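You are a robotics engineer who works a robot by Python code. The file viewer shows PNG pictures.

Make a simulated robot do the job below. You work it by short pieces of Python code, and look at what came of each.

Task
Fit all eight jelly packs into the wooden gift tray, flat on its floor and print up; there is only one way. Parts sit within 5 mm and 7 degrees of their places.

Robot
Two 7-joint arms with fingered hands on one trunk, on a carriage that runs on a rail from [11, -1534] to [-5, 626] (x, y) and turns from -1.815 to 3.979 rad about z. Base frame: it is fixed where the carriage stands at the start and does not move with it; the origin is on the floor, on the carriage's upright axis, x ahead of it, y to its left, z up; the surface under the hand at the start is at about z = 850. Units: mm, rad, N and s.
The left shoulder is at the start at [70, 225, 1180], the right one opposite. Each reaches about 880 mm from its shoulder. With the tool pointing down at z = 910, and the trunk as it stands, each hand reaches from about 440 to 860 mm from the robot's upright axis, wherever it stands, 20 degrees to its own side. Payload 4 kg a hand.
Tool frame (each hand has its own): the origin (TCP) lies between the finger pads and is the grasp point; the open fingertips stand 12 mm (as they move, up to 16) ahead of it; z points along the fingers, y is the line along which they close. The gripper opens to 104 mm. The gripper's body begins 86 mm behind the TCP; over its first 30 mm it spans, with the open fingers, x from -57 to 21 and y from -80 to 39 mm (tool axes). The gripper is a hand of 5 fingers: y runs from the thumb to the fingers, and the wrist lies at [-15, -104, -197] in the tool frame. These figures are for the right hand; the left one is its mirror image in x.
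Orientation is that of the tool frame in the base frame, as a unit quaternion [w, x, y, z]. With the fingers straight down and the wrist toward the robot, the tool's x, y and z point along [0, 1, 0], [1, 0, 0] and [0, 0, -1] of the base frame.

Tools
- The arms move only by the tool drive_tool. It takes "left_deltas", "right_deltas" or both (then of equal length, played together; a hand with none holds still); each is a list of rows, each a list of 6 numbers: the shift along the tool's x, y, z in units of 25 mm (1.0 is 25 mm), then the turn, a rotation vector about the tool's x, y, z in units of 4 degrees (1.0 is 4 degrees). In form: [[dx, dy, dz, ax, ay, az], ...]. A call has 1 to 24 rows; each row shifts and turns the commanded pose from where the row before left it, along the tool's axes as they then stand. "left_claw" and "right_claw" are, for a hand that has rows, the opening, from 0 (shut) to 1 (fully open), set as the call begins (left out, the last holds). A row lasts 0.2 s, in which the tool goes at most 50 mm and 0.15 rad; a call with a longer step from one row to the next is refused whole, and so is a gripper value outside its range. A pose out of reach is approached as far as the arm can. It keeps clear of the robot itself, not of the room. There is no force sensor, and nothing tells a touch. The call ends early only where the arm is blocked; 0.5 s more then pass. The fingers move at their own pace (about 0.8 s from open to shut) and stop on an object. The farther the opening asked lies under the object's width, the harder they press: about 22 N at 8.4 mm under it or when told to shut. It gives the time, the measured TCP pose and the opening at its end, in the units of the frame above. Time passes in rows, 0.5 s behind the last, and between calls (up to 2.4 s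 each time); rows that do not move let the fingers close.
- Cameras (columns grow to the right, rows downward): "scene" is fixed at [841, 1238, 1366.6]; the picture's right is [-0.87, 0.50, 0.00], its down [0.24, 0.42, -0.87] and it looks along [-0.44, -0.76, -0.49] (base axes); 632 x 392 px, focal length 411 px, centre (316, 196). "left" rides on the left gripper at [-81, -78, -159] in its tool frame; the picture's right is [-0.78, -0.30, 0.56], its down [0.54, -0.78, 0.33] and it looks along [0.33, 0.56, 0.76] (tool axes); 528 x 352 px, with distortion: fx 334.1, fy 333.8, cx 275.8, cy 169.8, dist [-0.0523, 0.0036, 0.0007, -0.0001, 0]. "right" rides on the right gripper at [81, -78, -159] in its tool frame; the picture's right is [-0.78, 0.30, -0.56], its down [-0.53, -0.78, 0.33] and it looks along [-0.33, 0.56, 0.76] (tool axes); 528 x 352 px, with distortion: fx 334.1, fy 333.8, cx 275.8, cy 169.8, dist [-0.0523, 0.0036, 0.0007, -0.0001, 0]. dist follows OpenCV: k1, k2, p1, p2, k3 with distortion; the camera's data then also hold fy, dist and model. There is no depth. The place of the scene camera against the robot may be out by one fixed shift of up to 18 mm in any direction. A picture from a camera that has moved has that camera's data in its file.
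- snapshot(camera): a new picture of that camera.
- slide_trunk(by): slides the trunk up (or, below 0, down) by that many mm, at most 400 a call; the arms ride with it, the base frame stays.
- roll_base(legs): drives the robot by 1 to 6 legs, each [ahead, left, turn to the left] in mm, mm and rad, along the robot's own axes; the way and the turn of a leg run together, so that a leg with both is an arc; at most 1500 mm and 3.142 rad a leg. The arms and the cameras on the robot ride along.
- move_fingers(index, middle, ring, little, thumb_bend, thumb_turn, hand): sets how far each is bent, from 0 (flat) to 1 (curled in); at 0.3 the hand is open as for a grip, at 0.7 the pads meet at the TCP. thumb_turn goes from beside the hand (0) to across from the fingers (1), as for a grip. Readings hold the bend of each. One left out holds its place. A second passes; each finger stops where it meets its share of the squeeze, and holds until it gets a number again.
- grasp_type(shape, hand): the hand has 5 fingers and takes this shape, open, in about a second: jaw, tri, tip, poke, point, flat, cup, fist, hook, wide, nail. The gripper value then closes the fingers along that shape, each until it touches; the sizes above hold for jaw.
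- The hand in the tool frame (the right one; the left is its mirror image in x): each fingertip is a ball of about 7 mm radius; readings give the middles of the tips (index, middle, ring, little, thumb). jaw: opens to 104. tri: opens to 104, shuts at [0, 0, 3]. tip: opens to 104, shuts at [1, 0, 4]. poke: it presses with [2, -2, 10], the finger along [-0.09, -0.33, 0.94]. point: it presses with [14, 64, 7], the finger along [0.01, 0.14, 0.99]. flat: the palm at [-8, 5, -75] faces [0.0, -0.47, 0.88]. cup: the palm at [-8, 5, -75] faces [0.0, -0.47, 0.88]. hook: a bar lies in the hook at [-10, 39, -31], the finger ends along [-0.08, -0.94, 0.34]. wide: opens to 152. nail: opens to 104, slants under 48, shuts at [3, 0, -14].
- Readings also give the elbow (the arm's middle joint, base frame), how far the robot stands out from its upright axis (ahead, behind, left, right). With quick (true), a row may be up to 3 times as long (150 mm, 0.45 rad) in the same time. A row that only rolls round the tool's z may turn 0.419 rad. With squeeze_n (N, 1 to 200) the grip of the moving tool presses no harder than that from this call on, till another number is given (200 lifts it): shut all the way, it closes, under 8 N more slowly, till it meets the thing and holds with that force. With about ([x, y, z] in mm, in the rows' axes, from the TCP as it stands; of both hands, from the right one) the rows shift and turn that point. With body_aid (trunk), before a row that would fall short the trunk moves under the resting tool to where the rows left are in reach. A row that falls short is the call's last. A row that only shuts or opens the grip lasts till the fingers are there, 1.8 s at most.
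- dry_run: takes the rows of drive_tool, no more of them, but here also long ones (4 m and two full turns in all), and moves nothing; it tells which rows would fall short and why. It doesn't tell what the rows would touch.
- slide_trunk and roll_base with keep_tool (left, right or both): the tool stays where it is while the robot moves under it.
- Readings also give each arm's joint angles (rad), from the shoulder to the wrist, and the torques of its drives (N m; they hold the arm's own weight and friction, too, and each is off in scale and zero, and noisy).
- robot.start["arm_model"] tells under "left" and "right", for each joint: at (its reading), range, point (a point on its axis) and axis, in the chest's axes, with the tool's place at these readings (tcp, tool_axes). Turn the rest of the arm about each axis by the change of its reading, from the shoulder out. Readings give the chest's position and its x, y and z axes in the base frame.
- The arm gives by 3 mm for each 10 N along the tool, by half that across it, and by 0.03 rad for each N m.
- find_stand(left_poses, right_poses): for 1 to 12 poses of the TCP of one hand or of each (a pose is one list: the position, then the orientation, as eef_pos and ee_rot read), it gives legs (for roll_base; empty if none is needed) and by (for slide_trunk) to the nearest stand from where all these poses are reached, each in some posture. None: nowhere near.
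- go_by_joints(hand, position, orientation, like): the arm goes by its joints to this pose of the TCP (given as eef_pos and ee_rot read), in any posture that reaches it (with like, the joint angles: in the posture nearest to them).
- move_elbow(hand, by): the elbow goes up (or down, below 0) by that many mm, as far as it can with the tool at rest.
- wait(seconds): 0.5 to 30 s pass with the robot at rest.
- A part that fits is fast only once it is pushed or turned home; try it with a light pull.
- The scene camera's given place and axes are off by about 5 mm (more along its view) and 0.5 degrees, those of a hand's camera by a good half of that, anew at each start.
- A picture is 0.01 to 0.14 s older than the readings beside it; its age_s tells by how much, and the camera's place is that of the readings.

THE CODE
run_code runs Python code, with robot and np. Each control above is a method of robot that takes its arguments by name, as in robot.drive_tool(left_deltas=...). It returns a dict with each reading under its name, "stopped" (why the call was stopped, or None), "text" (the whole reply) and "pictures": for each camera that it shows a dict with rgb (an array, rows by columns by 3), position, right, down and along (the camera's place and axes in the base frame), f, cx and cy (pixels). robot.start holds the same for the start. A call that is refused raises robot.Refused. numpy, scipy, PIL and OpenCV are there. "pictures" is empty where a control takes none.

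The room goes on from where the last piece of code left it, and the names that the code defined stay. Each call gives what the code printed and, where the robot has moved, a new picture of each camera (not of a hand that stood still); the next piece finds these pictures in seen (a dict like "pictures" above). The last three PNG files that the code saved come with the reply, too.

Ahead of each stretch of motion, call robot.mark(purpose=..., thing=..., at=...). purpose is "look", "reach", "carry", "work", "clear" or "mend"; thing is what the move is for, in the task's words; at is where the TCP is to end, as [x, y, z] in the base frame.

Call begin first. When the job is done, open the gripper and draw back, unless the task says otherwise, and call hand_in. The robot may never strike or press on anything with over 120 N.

Request:
begin()

```text
The code runs in /workdir/runs/start0.
clock: 0.0
left_eef_pos: [402.6, 479.1, 1129.8]
left_ee_rot: [0.0, 0.708, 0.707, -0.001]
left_finger_gap: 103.6
left_shape: jaw
left_bend: [0.3, 0.3, 0.3, 0.3, 0.3, 0.97]
left_fingertips: [[-6.3, 58.5, 2.3], [11.4, 59.8, 4.1], [28.2, 59.8, -0.2], [42.9, 56.6, -19.3], [0.0, -58.9, 2.2]]
left_joint angles: [0.042, 1.271, 0.735, 2.033, 1.396, -1.775, 0.257]
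left_joint torques: [5.78, 14.57, 4.62, 1.07, -0.09, 0.95, 0.08]
left_elbow: [88.2, 552.9, 1091.4]
right_eef_pos: [583.9, 51.0, 1183.1]
right_ee_rot: [-0.001, 0.707, 0.707, 0.0]
right_finger_gap: 103.8
right_shape: jaw
right_bend: [0.3, 0.3, 0.3, 0.3, 0.3, 0.97]
right_fingertips: [[5.9, 58.0, 2.7], [-11.4, 58.9, 4.2], [-28.1, 59.4, 0.3], [-42.2, 57.1, -19.7], [0.4, -58.7, 1.2]]
right_joint angles: [1.986, 0.169, -1.513, 1.431, -1.798, 1.557, -1.883]
right_joint torques: [18.13, 1.95, 6.38, -1.01, -1.06, -0.23, 0.03]
right_elbow: [381.2, -265.9, 1317.7]
trunk travel left (down, up): [-675.0, 265.0]
robot x, y, heading: [-0.9, 1.0, 0.0]
stands out: [659.0, 228.0, 847.0, 1755.0]
chest position: [0.5, 0.1, 1179.8]
chest axes: [[1.0, 0.0, 0.0], [0.0, 1.0, 0.0], [0.0, 0.0, 1.0]]
at 0 s; pictures: scene, right, left
```

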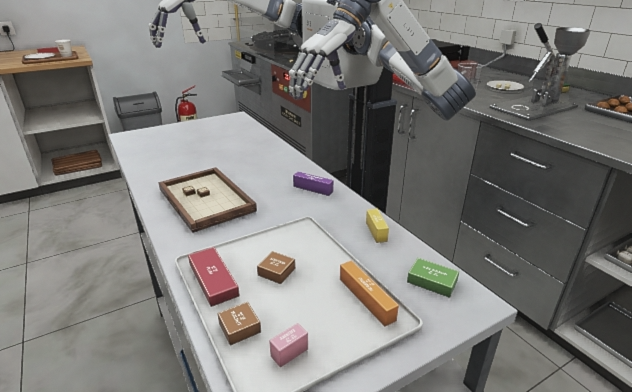

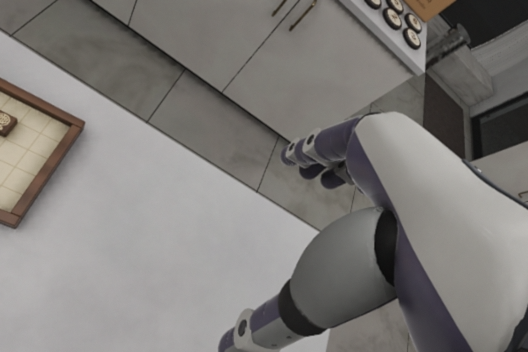

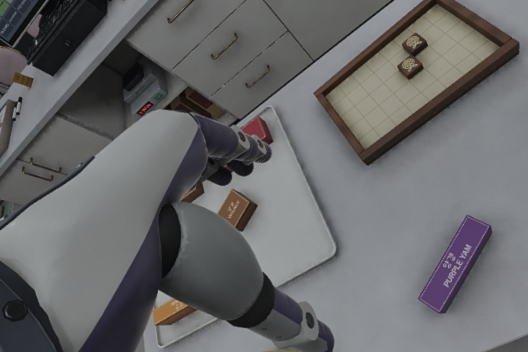

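```python
import numpy as np, cv2
from PIL import Image
print(robot.start.keys())
P=robot.start['pictures']
for k,p in P.items():
    print(k,{a:(b if a!='rgb' else b.shape) for a,b in p.items()})
print(robot.start['arm_model'])
def up(p,name,box=None,s=3):
    im=Image.fromarray(p['rgb'])
    if box: im=im.crop(box)
    im=im.resize((im.width*s,im.height*s),Image.LANCZOS); im.save(name)
up(P['scene'],'s.png',(140,150,480,392),4)
up(P['left'],'l.png',(264,0,528,200),5)
```

```text
dict_keys(['stopped', 'text', 'clock', 'left_eef_pos', 'left_ee_rot', 'left_finger_gap', 'left_shape', 'left_bend', 'left_fingertips', 'left_joint angles', 'left_joint torques', 'left_elbow', 'right_eef_pos', 'right_ee_rot', 'right_finger_gap', 'right_shape', 'right_bend', 'right_fingertips', 'right_joint angles', 'right_joint torques', 'right_elbow', 'trunk travel left (down, up)', 'robot x, y, heading', 'stands out', 'chest position', 'chest axes', 'pictures', 'arm_model'])
scene {'position': array([ 841. , 1238. , 1366.6]), 'right': array([-0.866 ,  0.5001,  0.    ]), 'down': array([ 0.2449,  0.424 , -0.8719]), 'along': array([-0.436 , -0.7551, -0.4896]), 'f': 411.4, 'cx': 316.0, 'cy': 196.0, 'age_s': 0.024, 'rgb': (392, 632, 3)}
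right {'position': array([ 503.9,  132. , 1342.2]), 'right': array([ 0.2972, -0.7755,  0.557 ]), 'down': array([-0.7764, -0.5358, -0.3318]), 'along': array([ 0.5558, -0.3339, -0.7613]), 'f': 334.1, 'cx': 275.8, 'cy': 169.8, 'fy': 333.8, 'dist': array([-0.0523,  0.0036,  0.0007, -0.0001,  0.    ]), 'model': 'radial', 'age_s': 0.036, 'rgb': (352, 528, 3)}
left {'position': array([ 324.4,  398.6, 1289.5]), 'right': array([-0.298 , -0.7754, -0.5567]), 'down': array([-0.7759,  0.5365, -0.3319]), 'along': array([ 0.5561,  0.333 , -0.7615]), 'f': 334.1, 'cx': 275.8, 'cy': 169.8, 'fy': 333.8, 'dist': array([-0.0523,  0.0036,  0.0007, -0.0001,  0.    ]), 'model': 'radial', 'age_s': 0.048, 'rgb': (352, 528, 3)}
{'left': {'at': [0.04136, 1.2699, 0.73496, 2.03331, 1.39557, -1.77517, 0.25621], 'range': [[-1.15192, 2.96706], [-0.40143, 2.56563], [-2.56563, 2.56563], [0.03491, 2.51327], [-2.86234, 2.86234], [-2.00713, 2.00713], [-3.00197, 3.00197]], 'point': [[70.0, 155.0, 0.0], [70.0, 225.0, 0.0], [71.2, 322.4, -30.2], [88.4, 553.7, -87.3], [160.0, 547.1, -11.6], [298.0, 493.1, 147.7], [331.1, 493.1, 103.8]], 'axis': [[0.0, -1.0, 0.0], [0.9991, 0.0, 0.0414], [-0.0123, -0.9551, 0.2961], [0.6993, -0.2199, -0.6802], [-0.6342, 0.2482, -0.7323], [-0.2028, -0.9673, -0.1522], [-0.6018, 0.0005, 0.7986]], 'slides': [False, False, False, False, False, False, False], 'tcp': [402.4, 478.0, -49.5], 'tool_axes': [[0.0005, 1.0, -0.0002], [1.0, -0.0005, 0.0], [0.0, -0.0002, -1.0]]}, 'right': {'at': [1.98531, 0.17017, -1.5139, 1.43187, -1.79839, 1.55631, -1.88391], 'range': [[-1.15192, 2.96706], [-0.40143, 2.56563], [-2.56563, 2.56563], [0.03491, 2.51327], [-2.86234, 2.86234], [-2.00713, 2.00713], [-3.00197, 3.00197]], 'point': [[70.0, -155.0, 0.0], [70.0, -225.0, 0.0], [162.0, -242.3, 40.5], [379.3,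 -262.9, 137.4], [423.0, -171.6, 162.7], [478.5, 35.4, 200.5], [511.6, 35.4, 156.6]], 'axis': [[0.0, -1.0, 0.0], [0.4028, 0.0, -0.9153], [0.9021, -0.1693, 0.397], [-0.4109, -0.056, 0.9099], [0.2554, 0.9511, 0.1739], [-0.7599, 0.3087, -0.5721], [0.6014, -0.0002, -0.7989]], 'slides': [False, False, False, False, False, False, False], 'tcp': [582.9, 50.3, 3.3], 'tool_axes': [[0.0006, 1.0, 0.0002], [1.0, -0.0006, -0.0005], [-0.0005, 0.0002, -1.0]]}}
at 0 s; pictures: s.png, l.png
```

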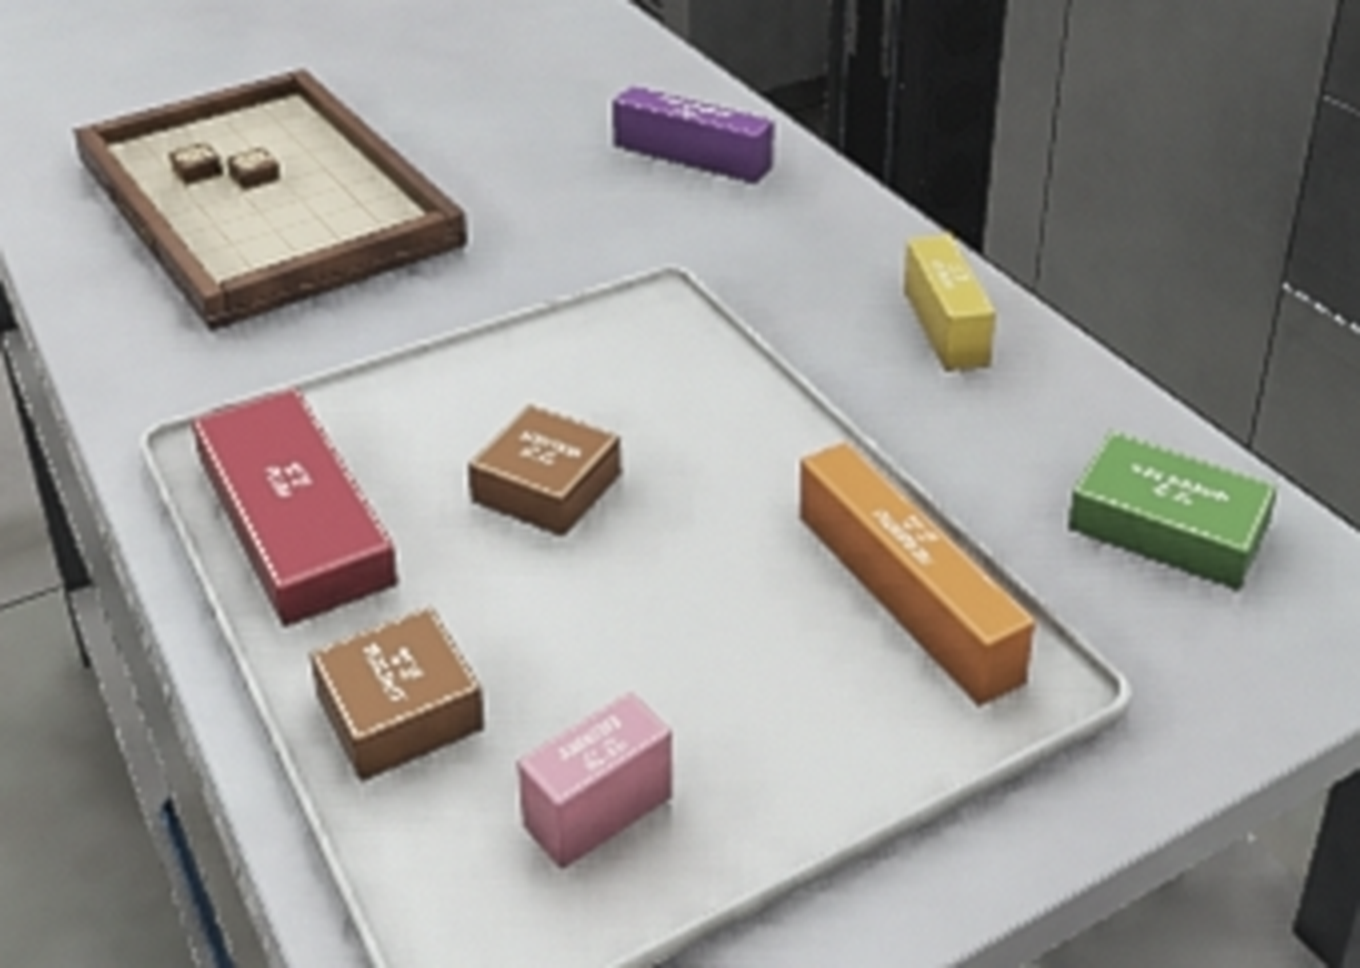

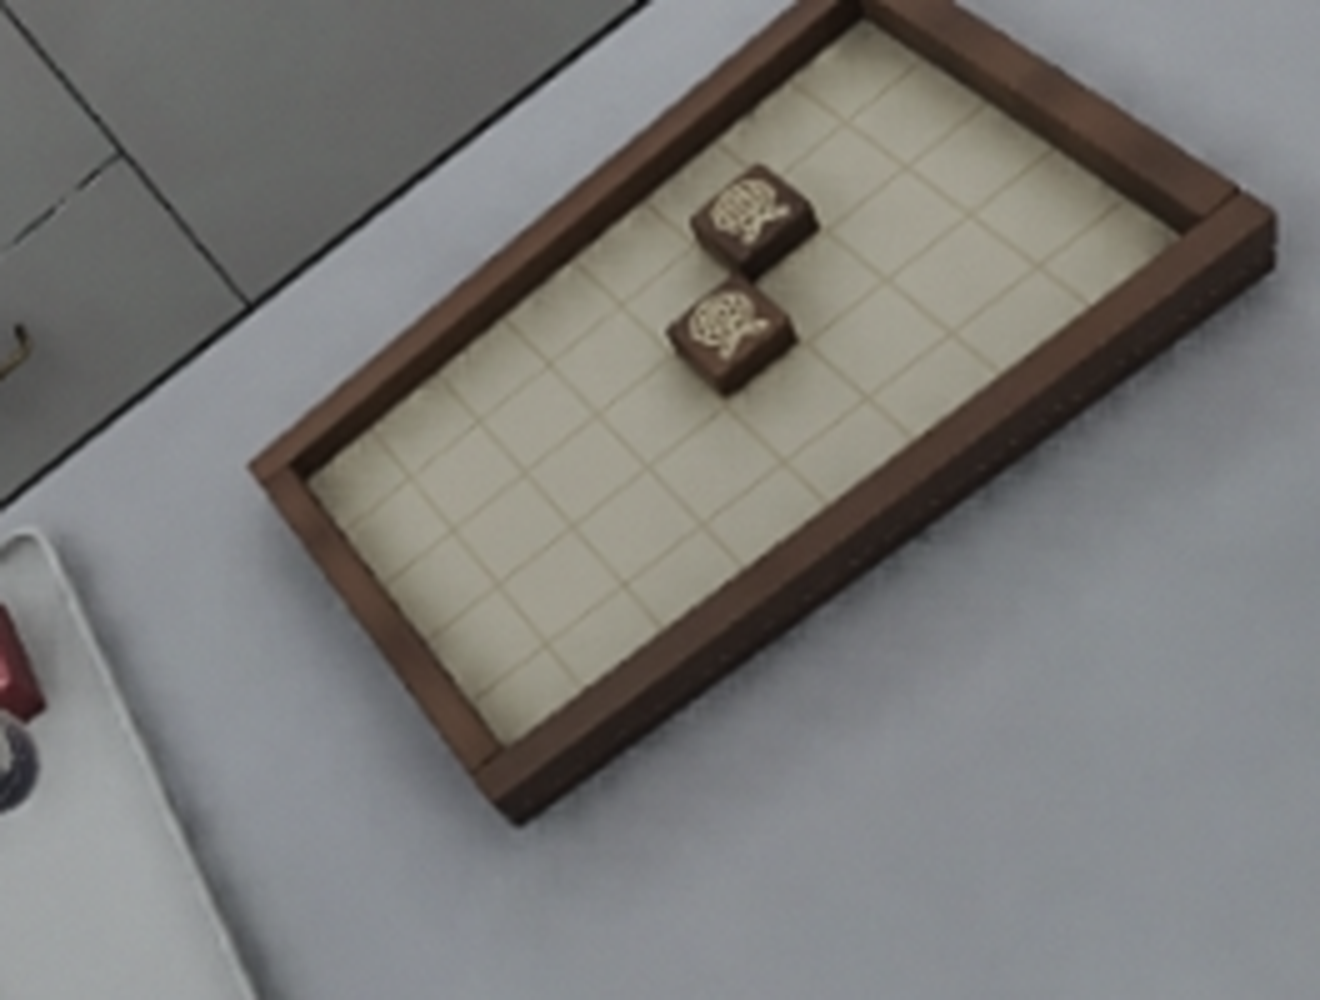

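```python
from scipy.spatial.transform import Rotation as Rot
def proj(p,X):
    X=np.atleast_2d(np.array(X,float)); d=X-p['position']
    x=d@p['right']; y=d@p['down']; z=d@p['along']
    x=x/z;y=y/z
    if 'dist' in p:
        k1,k2,p1,p2,k3=p['dist']; r2=x*x+y*y; f=1+k1*r2+k2*r2*r2+k3*r2**3
        x,y=x*f+2*p1*x*y+p2*(r2+2*x*x), y*f+p1*(r2+2*y*y)+2*p2*x*y
    return np.stack([x*p['f']+p['cx'],y*p.get('fy',p['f'])+p['cy']],-1)
def ray(p,uv):
    uv=np.atleast_2d(np.array(uv,float))
    K=np.array([[p['f'],0,p['cx']],[0,p.get('fy',p['f']),p['cy']],[0,0,1]])
    n=cv2.undistortPoints(uv.reshape(-1,1,2),K,np.array(p.get('dist',np.zeros(5)),float)).reshape(-1,2)
    d=n[:,:1]*p['right']+n[:,1:]*p['down']+p['along']
    return d/np.linalg.norm(d,axis=1,keepdims=True)
def hit(p,uv,z):
    d=ray(p,uv); t=(z-p['position'][2])/d[:,2]
    return p['position']+d*t[:,None]
def tri(obs):
    A=np.zeros((3,3));b=np.zeros(3)
    for p,uv in obs:
        d=ray(p,uv)[0];M=np.eye(3)-np.outer(d,d);A+=M;b+=M@p['position']
    X=np.linalg.solve(A,b)
    return X,[np.round(proj(p,X)[0]-uv,1) for p,uv in obs]
def ortho(p,z,x0,x1,y0,y1,s=2,name=None,grid=50):
    # picture: up=+x, left=+y
    xs=x1-np.arange(int((x1-x0)*s))/s; ys=y1-np.arange(int((y1-y0)*s))/s
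    X,Y=np.meshgrid(xs,ys,indexing='ij')
    pts=np.stack([X.ravel(),Y.ravel(),np.full(X.size,z)],1)
    uv=proj(p,pts).astype(np.float32)
    d=pts-p['position']; c=(d@p['along'])/np.linalg.norm(d,axis=1)
    uv[c<0.55]=-10
    uv=uv.reshape(X.shape+(2,))-0.5
    im=cv2.remap(p['rgb'],uv[...,0],uv[...,1],cv2.INTER_CUBIC)
    if grid:
        for x in range(int(np.ceil(x0/grid))*grid,int(x1),grid):
            r=int((x1-x)*s); cv2.line(im,(0,r),(12,r),(0,255,255),1); cv2.putText(im,str(x),(14,r+4),0,0.4,(0,255,255),1)
            for y in range(int(np.ceil(y0/grid))*grid,int(y1),grid):
                cv2.drawMarker(im,(int((y1-y)*s),r),(0,255,255),cv2.MARKER_CROSS,5,1)
        for y in range(int(np.ceil(y0/grid))*grid,int(y1),grid):
            c_=int((y1-y)*s); cv2.putText(im,str(y),(c_-12,12),0,0.4,(0,255,255),1)
    if name: Image.fromarray(im).save(name)
    return im
S0,L0,R0=P['scene'],P['left'],P['right']
def sc(u,v): return np.array([140+u/4,150+v/4])
def lc(u,v): return np.array([264+u/5,v/5])
for a,b in [((75,131),None),((203,296),(249,465)),((465,213),(497,800)),((303,69),(1275,213)),((466,243),(520,826)),((757,182),None)]:
    if b: print(tri([(S0,sc(*a)),(L0,lc(*b))]))
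ortho(S0,850,250,850,150,1050,1.5,'o1.png')
ortho(L0,850,250,850,150,1050,1.5,'o2.png')
ortho(R0,850,250,850,-200,700,1.5,'o3.png');
```

```text
(array([704.25375457, 464.18002928, 883.49722971]), [array([-0.2, -0.1]), array([0. , 0.3])])
(array([549.10253061, 450.61378806, 883.11220247]), [array([-0.8, -0.3]), array([0. , 1.3])])
(array([569.41239785, 219.83268817, 885.48442406]), [array([-0.1, -0.1]), array([-0. ,  0.3])])
(array([549.79089526, 451.07785858, 862.91851059]), [array([-0.6, -0.2]), array([0., 1.])])
at 0 s; pictures: o1.png, o2.png, o3.png
```

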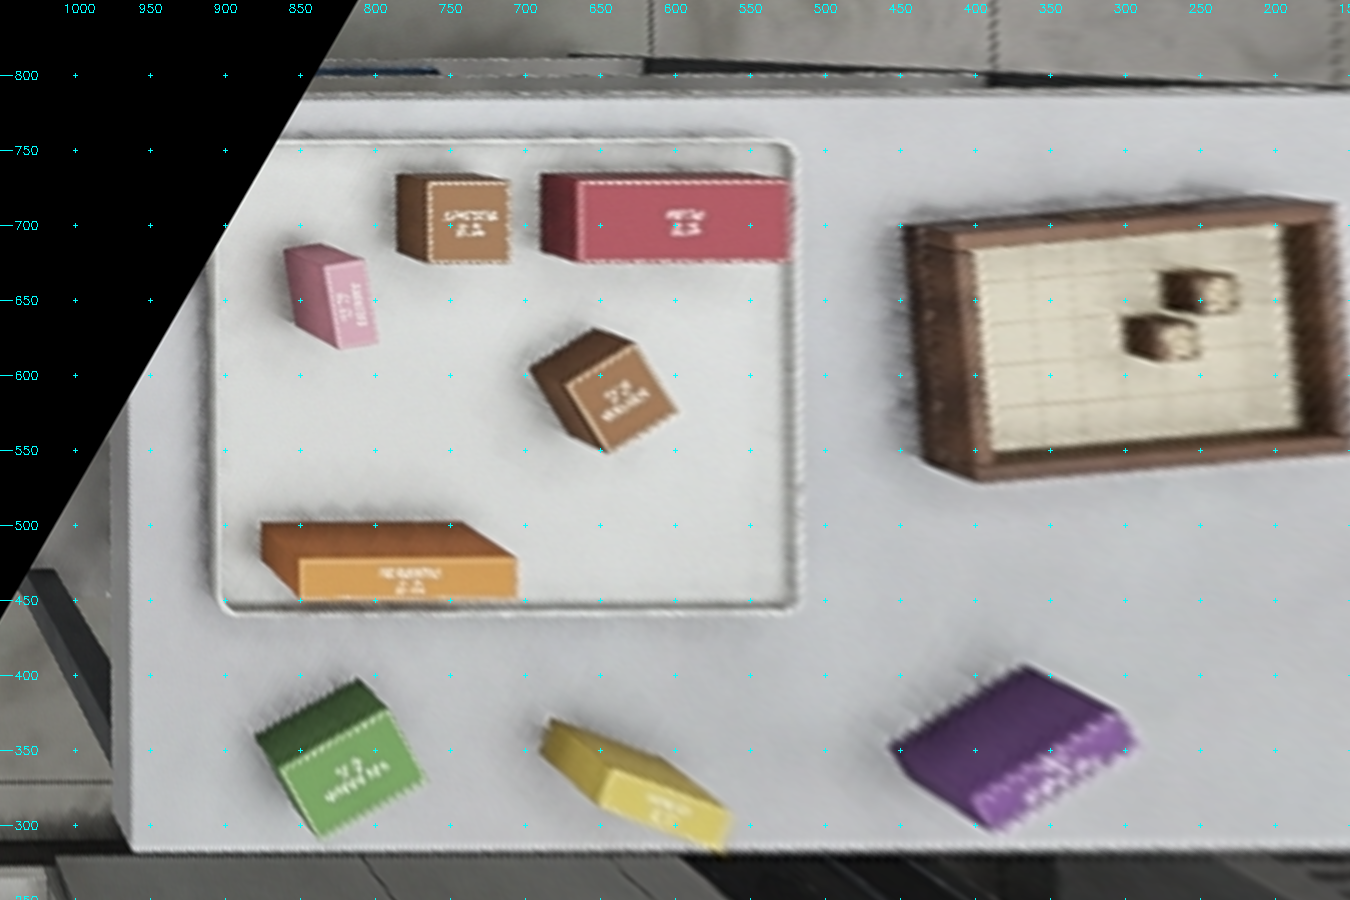

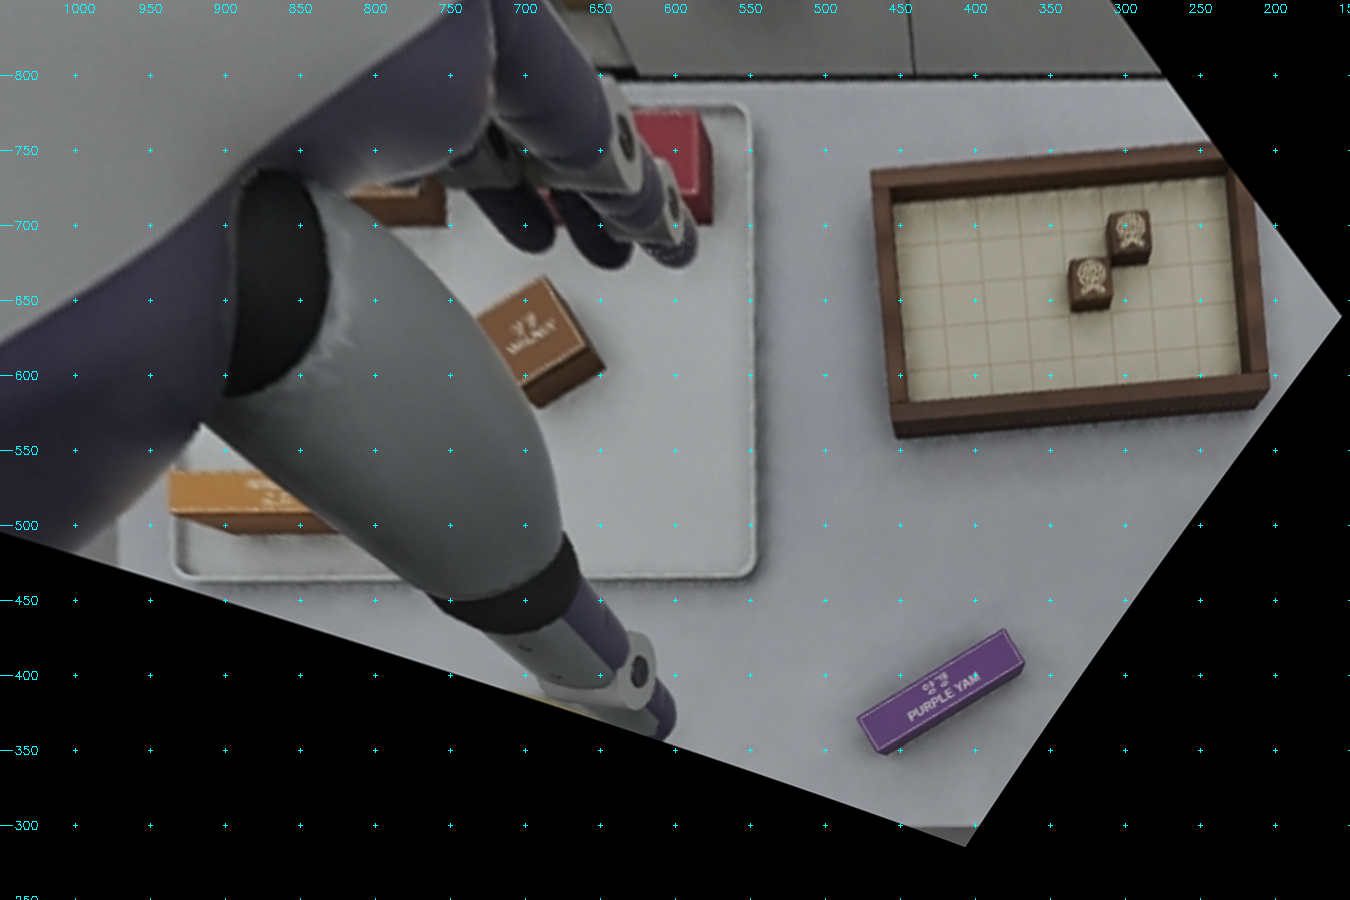

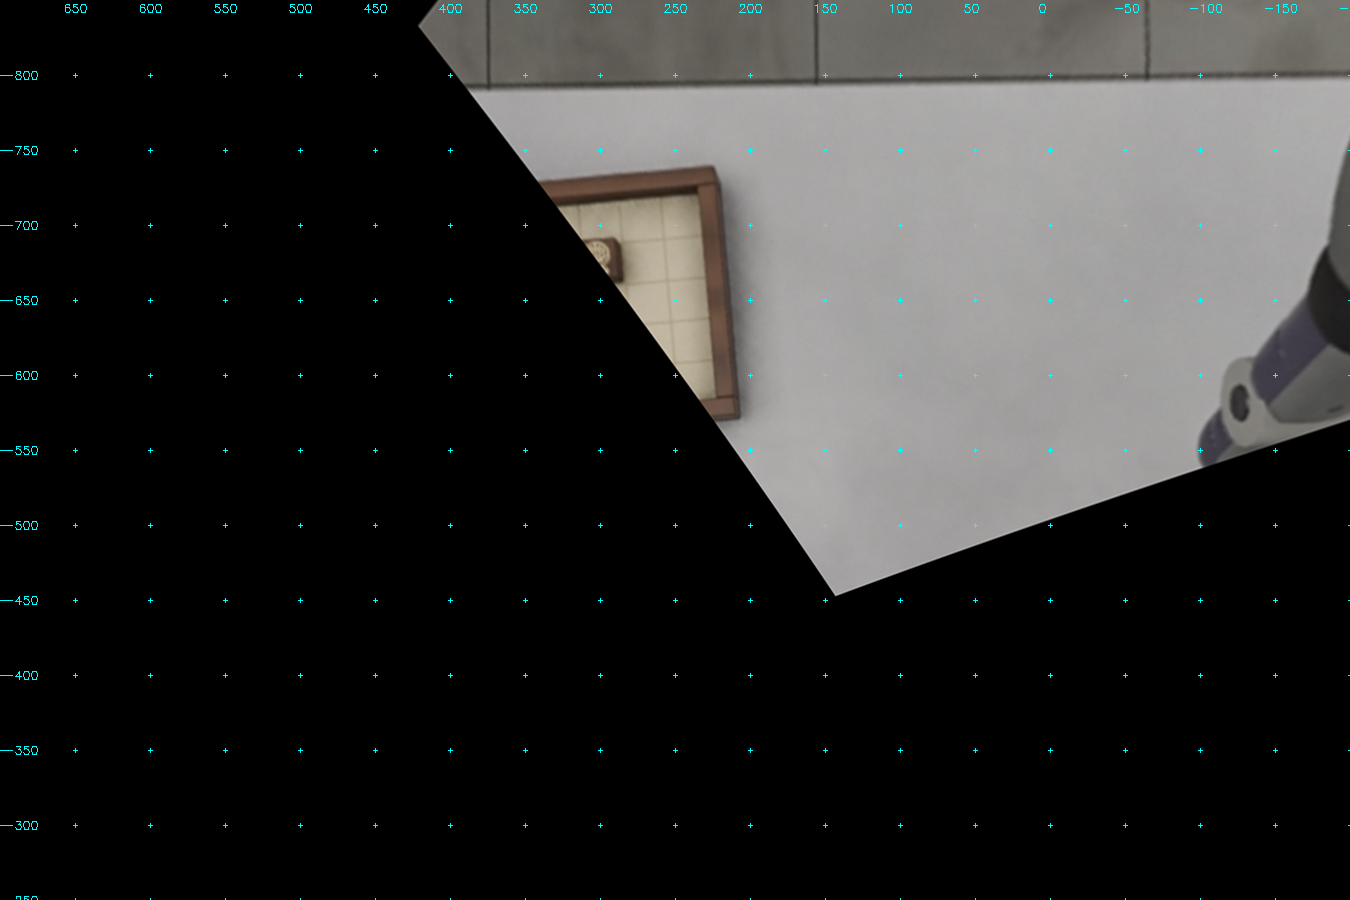

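```python
ortho(L0,860,530,760,190,490,4,'o2.png',grid=0)
pcs={'red':(2,5),'green':(2,3),'w1':(2,2),'w2':(2,2),'orange':(1,5),'purple':(1,4),'yellow':(1,3),'pink':(1,2)}
def solve(blocks):
    g=[['.']*8 for _ in range(5)]
    for r,c in blocks:g[r][c]='#'
    sols=set()
    def rec(rem):
        if not rem: sols.add('\n'.join(' '.join(x[:2].ljust(2) if x[0]!='w' else 'w ' for x in r) for r in g));return
        r,c=next((r,c) for r in range(5) for c in range(8) if g[r][c]=='.')
        for n in rem:
            for h,w in {pcs[n],pcs[n][::-1]}:
                if r+h<=5 and c+w<=8 and all(g[i][j]=='.' for i in range(r,r+h) for j in range(c,c+w)):
                    for i in range(r,r+h):
                        for j in range(c,c+w):g[i][j]=n
                    rec([m for m in rem if m!=n])
                    for i in range(r,r+h):
                        for j in range(c,c+w):g[i][j]='.'
    rec(list(pcs));return sols
for s in solve([(2,4),(1,5)]): print(s,'\n')
print(robot.start['text'])
```

```text
gr gr gr or or or or or
gr gr gr pi pi #  w  w 
pu pu pu pu #  ye w  w 
re re re re re ye w  w 
re re re re re ye w  w  

clock: 0.0
left_eef_pos: [402.6, 479.1, 1129.8]
left_ee_rot: [0.0, 0.708, 0.707, -0.001]
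left_finger_gap: 103.6
left_shape: jaw
left_bend: [0.3, 0.3, 0.3, 0.3, 0.3, 0.97]
left_fingertips: [[-6.3, 58.5, 2.3], [11.4, 59.8, 4.1], [28.2, 59.8, -0.2], [42.9, 56.6, -19.3], [0.0, -58.9, 2.2]]
left_joint angles: [0.042, 1.271, 0.735, 2.033, 1.396, -1.775, 0.257]
left_joint torques: [5.78, 14.57, 4.62, 1.07, -0.09, 0.95, 0.08]
left_elbow: [88.2, 552.9, 1091.4]
right_eef_pos: [583.9, 51.0, 1183.1]
right_ee_rot: [-0.001, 0.707, 0.707, 0.0]
right_finger_gap: 103.8
right_shape: jaw
right_bend: [0.3, 0.3, 0.3, 0.3, 0.3, 0.97]
right_fingertips: [[5.9, 58.0, 2.7], [-11.4, 58.9, 4.2], [-28.1, 59.4, 0.3], [-42.2, 57.1, -19.7], [0.4, -58.7, 1.2]]
right_joint angles: [1.986, 0.169, -1.513, 1.431, -1.798, 1.557, -1.883]
right_joint torques: [18.13, 1.95, 6.38, -1.01, -1.06, -0.23, 0.03]
right_elbow: [381.2, -265.9, 1317.7]
trunk travel left (down, up): [-675.0, 265.0]
robot x, y, heading: [-0.9, 1.0, 0.0]
stands out: [659.0, 228.0, 847.0, 1755.0]
chest position: [0.5, 0.1, 1179.8]
chest axes: [[1.0, 0.0, 0.0], [0.0, 1.0, 0.0], [0.0, 0.0, 1.0]]
at 0 s; pictures: o2.png
```

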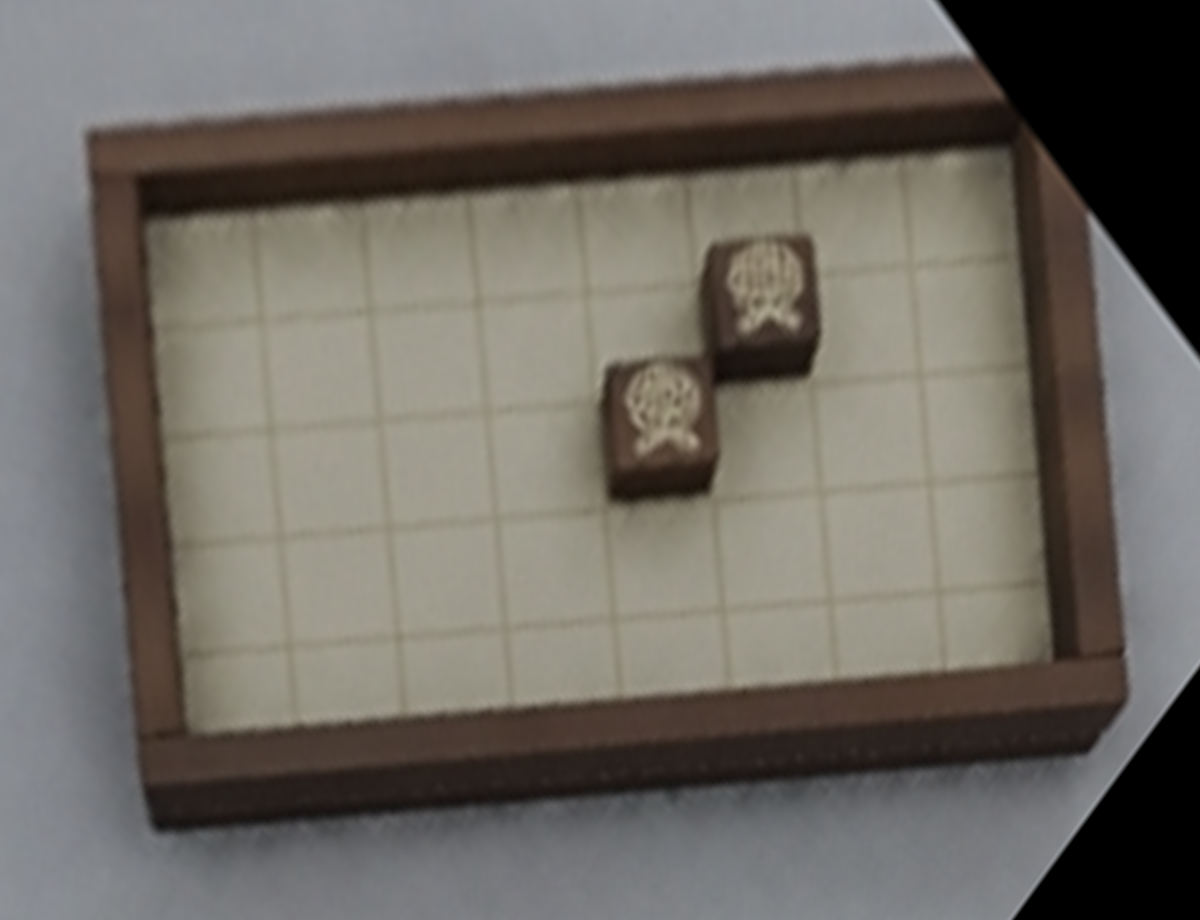

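```python
from scipy.optimize import least_squares
from scipy.ndimage import map_coordinates, gaussian_filter
up(R0,'r.png',(0,60,120,240),7)
up(S0,'s.png',(150,155,270,240),10)
up(L0,'l.png',(400,200,510,325),8)
```

```text
at 0 s; pictures: r.png, s.png, l.png
```

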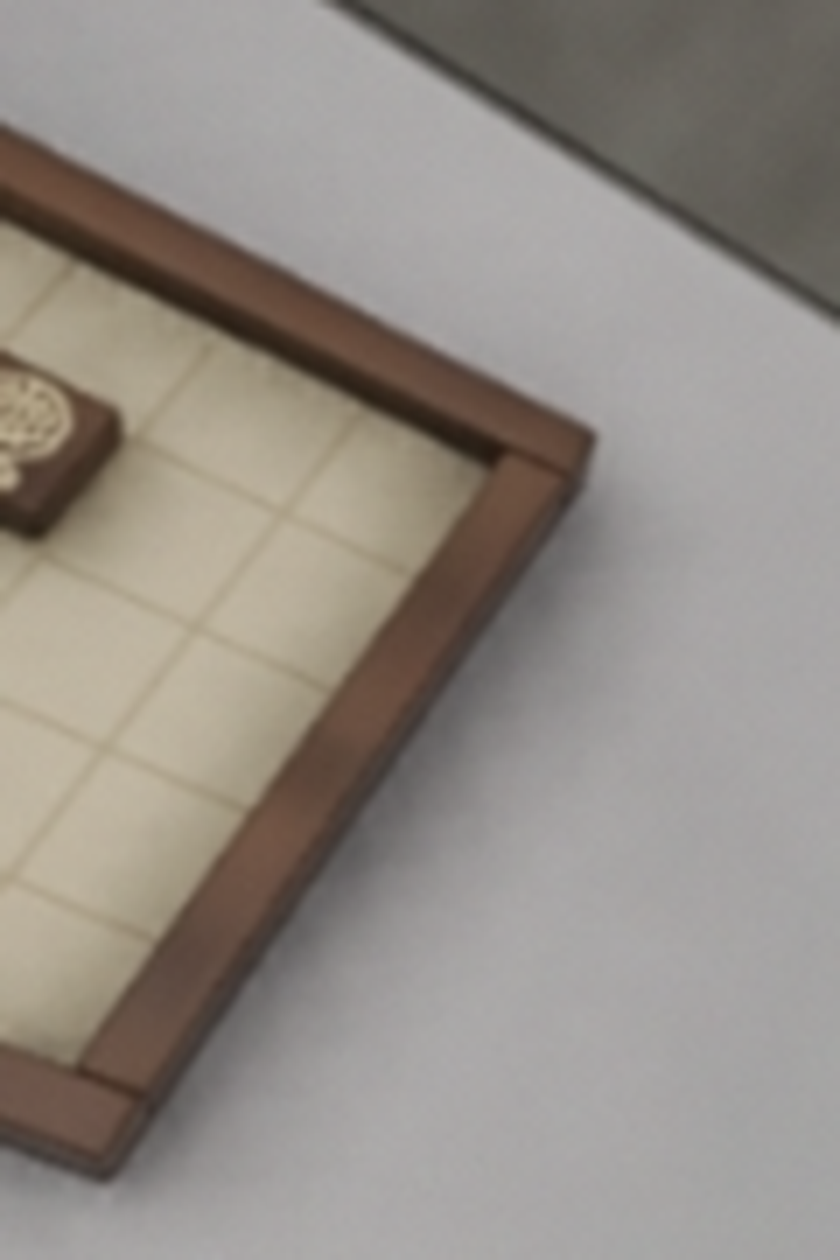

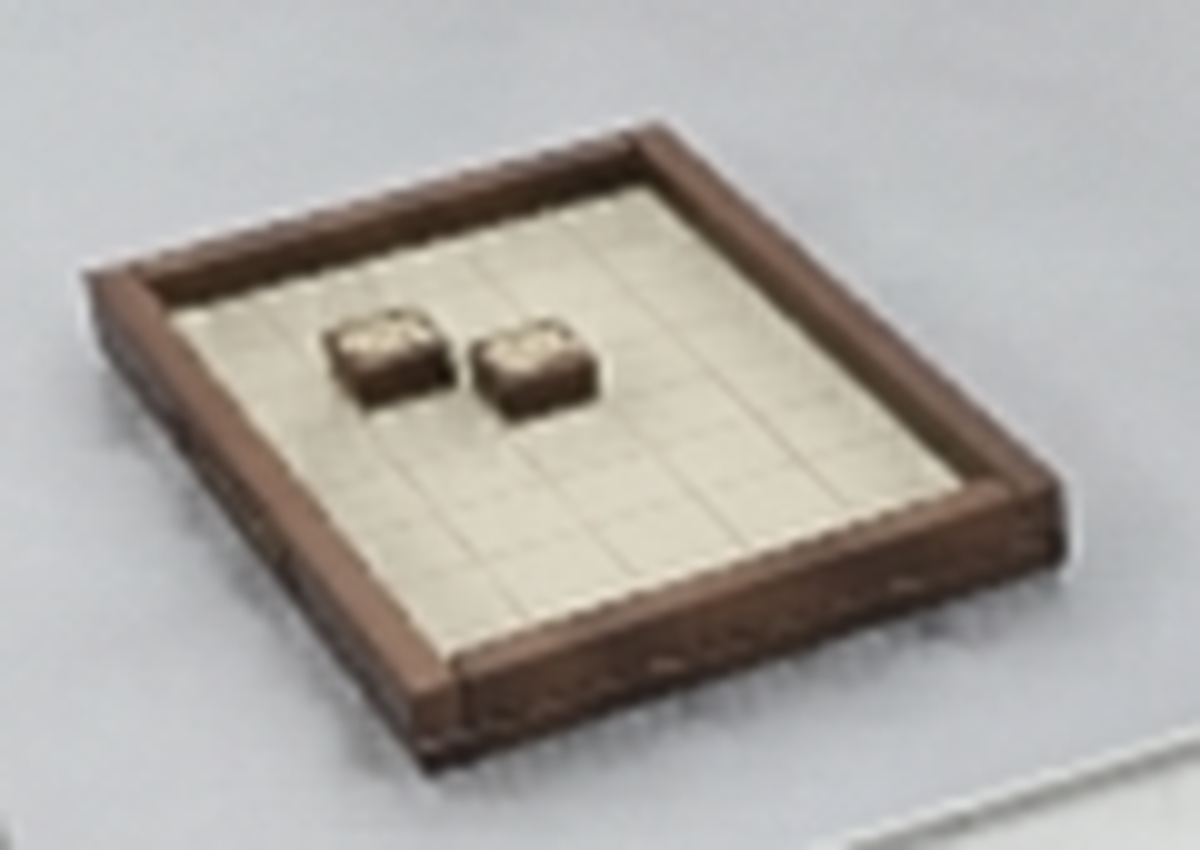

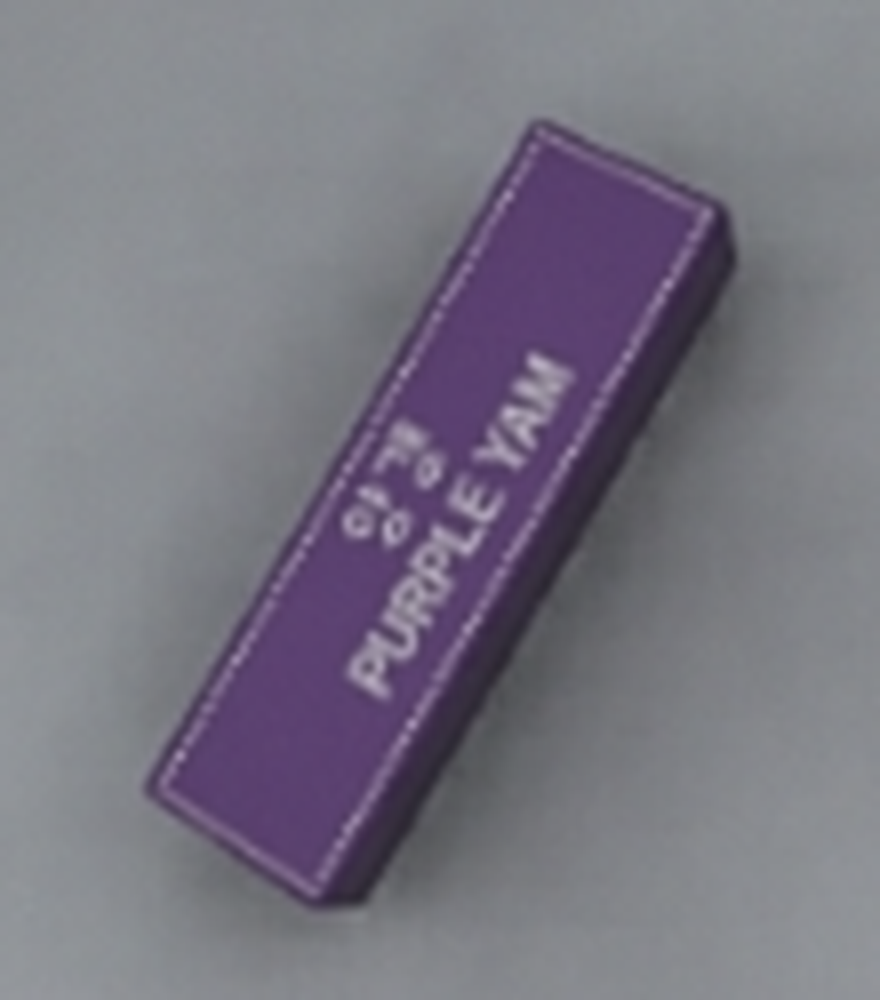

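```python
def Rz(a): c,s=np.cos(a),np.sin(a); return np.array([[c,-s,0],[s,c,0],[0,0,1]])
par={};prior={}
def addp(n,v,s): par[n]=float(v); prior[n]=(float(v),s)
for cam,(st,sr) in {'scene':(11,0.007),'left':(2.0,0.004),'right':(2.0,0.004)}.items():
    for i in range(3): addp(f'{cam}_t{i}',0,st); addp(f'{cam}_r{i}',0,sr)
for n,v,s in [('tx',645,50),('ty',338,50),('tyaw',0.068,.2),('zt',850,8),('hf',6,5),('hw',21,8),('pitch',27.5,3),('ci',0.5,2),('wt',12,4),('bs',25,4),('bh',12,6),('gap',2.5,2),('h1',33,6),('h2',22,6),('zb',2,2)]: addp(n,v,s)
# piece frame: u = across (short side), v = along (long side); yaw 0 -> long side along base y
cells={'red':(2,5),'green':(2,3),'w1':(2,2),'w2':(2,2),'orange':(1,5),'purple':(1,4),'yellow':(1,3),'pink':(1,2)}
init={'red':(720,635,0),'w1':(720,775,0),'w2':(610,680,30),'pink':(670,860,82),'orange':(505,830,0),'green':(365,850,30),'yellow':(355,650,-20),'purple':(385,425,31)}
onsheet={'red','w1','w2','pink','orange'}
for n,(x,y,a) in init.items():
    addp(n+'_x',x,60);addp(n+'_y',y,60);addp(n+'_a',np.radians(a),.5)
def dims(q,n):
    a,b=cells[n]; return np.array([a*q['pitch']-q['gap'],b*q['pitch']-q['gap'],q['h1'] if a==1 else q['h2']])
def camc(q,v):
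    p=dict(v['pic']); c=v['cam']
    M=np.stack([p['right'],p['down'],p['along']],1)
    U,_,Vt=np.linalg.svd(M);M=U@Vt
    t=np.array([q[f'{c}_t{i}']+q.get(f"{v['id']}_t{i}",0) for i in range(3)]); r=np.array([q[f'{c}_r{i}']+q.get(f"{v['id']}_r{i}",0) for i in range(3)])
    p['position']=p['position']+M@t; M2=M@Rot.from_rotvec(r).as_matrix()
    p['right'],p['down'],p['along']=M2.T
    return p
def T(q,u,v,z): return np.array([q['tx'],q['ty'],q['zt']])+Rz(q['tyaw'])@np.array([u,v,z])
def tout(su,sv,top): return lambda q:T(q,su*(2.5*q['pitch']+q['ci']+q['wt']),sv*(4*q['pitch']+q['ci']+q['wt']),q['hw']*top)
def tin(su,sv,top): return lambda q:T(q,su*(2.5*q['pitch']+q['ci']),sv*(4*q['pitch']+q['ci']),q['hw'] if top else q['hf'])
def tg(r,c): return lambda q:T(q,(2.5-r)*q['pitch'],(4-c)*q['pitch'],q['hf'])
def pc(n,su,sv,top,key=None):
    key=key or n
    def f(q):
        d=dims(q,n); z=q['zt']+(q['zb'] if key in onsheet else q['hf'] if key.endswith('P') else 0)
        return np.array([q[key+'_x'],q[key+'_y'],z])+Rz(q[key+'_a'])@(d*np.array([su/2,sv/2,top]))
    return f
views={'S0':dict(id='S0',cam='scene',pic=S0),'L0':dict(id='L0',cam='left',pic=L0),'R0':dict(id='R0',cam='right',pic=R0)}
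pobs=[]
def po(v,f,uv,s=0.5): pobs.append((v,f,np.array(uv,float),s))
s10=lambda u,v:(150+u/10,155+v/10); r7=lambda u,v:(u/7,60+v/7); l8=lambda u,v:(400+u/8,200+v/8)
for f,uv in [(tout(1,-1,1),(82,274)),(tout(-1,-1,1),(657,119)),(tout(-1,1,1),(1061,477)),(tout(1,1,1),(413,696)),(tout(1,1,0),(428,775)),(tout(-1,1,0),(1066,558)),(tin(-1,-1,0),(643,185)),(tin(1,1,1),(445,657))]: po('S0',f,s10(*uv))
for f,uv in [(tout(1,-1,1),(598,432)),(tout(-1,-1,1),(106,1160)),(tin(1,-1,1),(508,447)),(tin(-1,-1,1),(76,1066)),(tg(1,7),(283,514)),(tg(2,7),(197,628)),(tg(3,7),(107,749)),(tg(4,7),(12,877)),(tg(1,6),(133,440)),(tg(2,6),(41,553))]: po('R0',f,r7(*uv),0.3)
for f,uv in [(tout(1,1,1),(248,465)),(tout(-1,1,1),(497,800)),(tout(-1,1,0),(520,827)),(tout(-1,-1,1),(1276,212)),(tout(-1,-1,0),(1276,266)),(tin(1,1,1),(290,464)),(tin(-1,1,1),(503,750)),(tin(-1,-1,1),(1183,236)),(tin(1,-1,0),(868,20)),
             (tg(1,7),(845,123)),(tg(2,7),(907,169)),(tg(3,7),(971,215)),(tg(4,7),(1037,263)),(tg(3,6),(890,281)),(tg(4,6),(955,331)),(tg(4,5),(873,400)),(tg(4,4),(789,468)),(tg(4,3),(707,538)),(tg(4,2),(627,607)),(tg(3,2),(574,524)),(tg(2,2),(526,470)) ][:18]: po('L0',f,lc(*uv),0.35)
for f,uv in [(pc('purple',1,1,1),(142,793)),(pc('purple',1,-1,1),(535,116)),(pc('purple',-1,-1,1),(728,204)),(pc('purple',-1,1,1),(320,912))]: po('L0',f,l8(*uv),0.4)
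# scene corners of the packs: top corners then bottom corners
SC={'red':[((1,-1,1),(192,421)),((-1,-1,1),(299,390)),((-1,1,1),(393,546)),((1,1,1),(277,592)),((1,1,0),(285,626)),((-1,1,0),(398,580))],
'w1':[((1,-1,1),(309,652)),((-1,-1,1),(432,608)),((-1,1,1),(482,688)),((1,1,1),(355,742)),((1,1,0),(363,779)),((-1,1,0),(485,727))],
'w2':[((1,-1,1),(469,464)),((-1,-1,1),(532,404)),((-1,1,1),(622,434)),((1,1,1),(563,499)),((1,1,0),(563,535)),((1,-1,0),(472,500))],
'orange':[((1,-1,1),(799,459)),((-1,-1,1),(845,443)),((-1,1,1),(1034,622)),((1,1,1),(987,644)),((1,1,0),(981,704)),((-1,1,0),(1027,682)),((1,-1,0),(801,514))],
'green':[((1,-1,1),(1071,492)),((-1,-1,1),(1114,431)),((-1,1,1),(1278,484)),((1,1,1),(1248,553)),((1,1,0),(1241,588)),((1,-1,0),(1069,527))],
'yellow':[((1,-1,1),(906,241)),((-1,-1,1),(950,234)),((-1,1,1),(996,310)),((1,1,1),(949,318)),((1,1,0),(947,370)),((-1,1,0),(991,363)),((1,-1,0),(905,290))],
'purple':[((1,-1,1),(612,101)),((-1,-1,1),(630,87)),((-1,1,1),(775,119)),((1,1,1),(759,135)),((1,1,0),(757,183)),((1,-1,0),(613,147))],
'pink':[((1,-1,1),(517,762)),((1,1,1),(557,804)),((-1,1,1),(672,733)),((-1,-1,1),(632,692)),((1,1,0),(563,867)),((-1,1,0),(672,795)),((1,-1,0),(523,823))]}
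SC['pink']=[((-1,-1,1),(517,762)),((1,-1,1),(557,804)),((1,1,1),(672,733)),((-1,1,1),(632,692)),((1,-1,0),(563,867)),((1,1,0),(672,795)),((-1,-1,0),(523,823))]
for n,l in SC.items():
    for k,uv in l: po('S0',pc(n,*k),sc(*uv),0.6)
eobs=[]  # (view, f_a, f_b, ts, uv, normals, sigma)
def resid(q,free,pobs,eobs):
    cams={}; out=[]
    def C(v):
        if v not in cams: cams[v]=camc(q,views[v])
        return cams[v]
    for v,f,uv,s in pobs: out.append((proj(C(v),f(q))[0]-uv)/s)
    for v,fa,fb,ts,uv,nr,s in eobs:
        a,b=fa(q),fb(q); out.append(((proj(C(v),a+ts[:,None]*(b-a))-uv)*nr).sum(1)/s)
    out.append(np.array([(q[n]-prior[n][0])/prior[n][1] for n in free]))
    return np.concatenate(out)
def fit(free=None,pob=None,eob=None,show=True):
    free=free or list(par); pob=pobs if pob is None else pob; eob=eobs if eob is None else eob
    sc_=np.array([prior[n][1] for n in free])
    def F(x):
        q=dict(par); q.update(zip(free,x*sc_)); return resid(q,free,pob,eob)
    r=least_squares(F,np.array([par[n] for n in free])/sc_,loss='soft_l1',f_scale=1.5,diff_step=None,max_nfev=30,xtol=1e-7,ftol=1e-6)
    par.update(zip(free,r.x*sc_)); sd=np.sqrt(np.diag(np.linalg.pinv(r.jac.T@r.jac)))*sc_
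    if show:
        print('rms',np.sqrt(np.mean(r.fun**2)).round(2),len(r.fun))
        ang=lambda n:n.endswith(('_a','yaw','_r0','_r1','_r2'))
        print('; '.join(f"{n} {np.degrees(par[n]):.2f}±{np.degrees(s):.2f}°" if ang(n) else f"{n} {par[n]:.2f}±{s:.2f}" for n,s in zip(free,sd) if show is True or show(n)))
    return r
par['pink_a']=np.radians(98)
r=fit()
for v,f,uv,s in pobs:
    e=proj(camc(par,views[v]),f(par))[0]-uv
    if np.abs(e).max()>1: print(v,uv,e.round(1))
```

```text
rms 1.2 239
scene_t0 -2.10±4.60; scene_r0 -0.24±0.20°; scene_t1 3.35±5.03; scene_r1 -0.17±0.23°; scene_t2 -7.53±7.69; scene_r2 -0.08±0.17°; left_t0 1.45±2.00; left_r0 -0.02±0.17°; left_t1 0.04±1.79; left_r1 0.41±0.21°; left_t2 -2.68±2.07; left_r2 -0.07±0.16°; right_t0 -1.39±2.10; right_r0 0.01±0.19°; right_t1 -1.88±2.14; right_r1 0.08±0.20°; right_t2 0.96±1.80; right_r2 0.23±0.21°; tx 642.49±2.70; ty 334.56±2.17; tyaw 5.08±0.17°; zt 851.12±3.84; hf 8.39±0.65; hw 21.57±0.66; pitch 27.19±0.22; ci -0.26±0.25; wt 11.39±0.23; bs 25.00±4.00; bh 12.00±6.00; gap 1.96±0.27; h1 33.30±0.64; h2 20.91±0.65; zb 0.98±1.80; red_x 718.49±3.35; red_y 633.30±4.03; red_a 0.40±0.48°; w1_x 717.20±3.52; w1_y 768.94±4.54; w1_a 0.54±0.78°; w2_x 605.41±2.98; w2_y 672.11±4.10; w2_a 31.54±0.96°; pink_x 669.32±3.49; pink_y 853.34±4.93; pink_a 99.42±0.84°; orange_x 499.89±3.19; orange_y 817.50±4.68; orange_a 0.68±0.50°; green_x 365.49±3.31; green_y 840.73±4.68; green_a 29.32±0.82°; yellow_x 357.22±2.73; yellow_y 657.78±3.60; yellow_a -19.44±0.83°; purple_x 381.58±2.00; purple_y 416.64±2.12; purple_a 31.49±0.27°
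L0 [500.6  47.2] [ 3.7 -3.1]
L0 [421.8  93.6] [-0.5 -1.1]
L0 [405.4 107.6] [-0.3 -2.6]
at 0 s; pictures: none, as the robot has not moved
```

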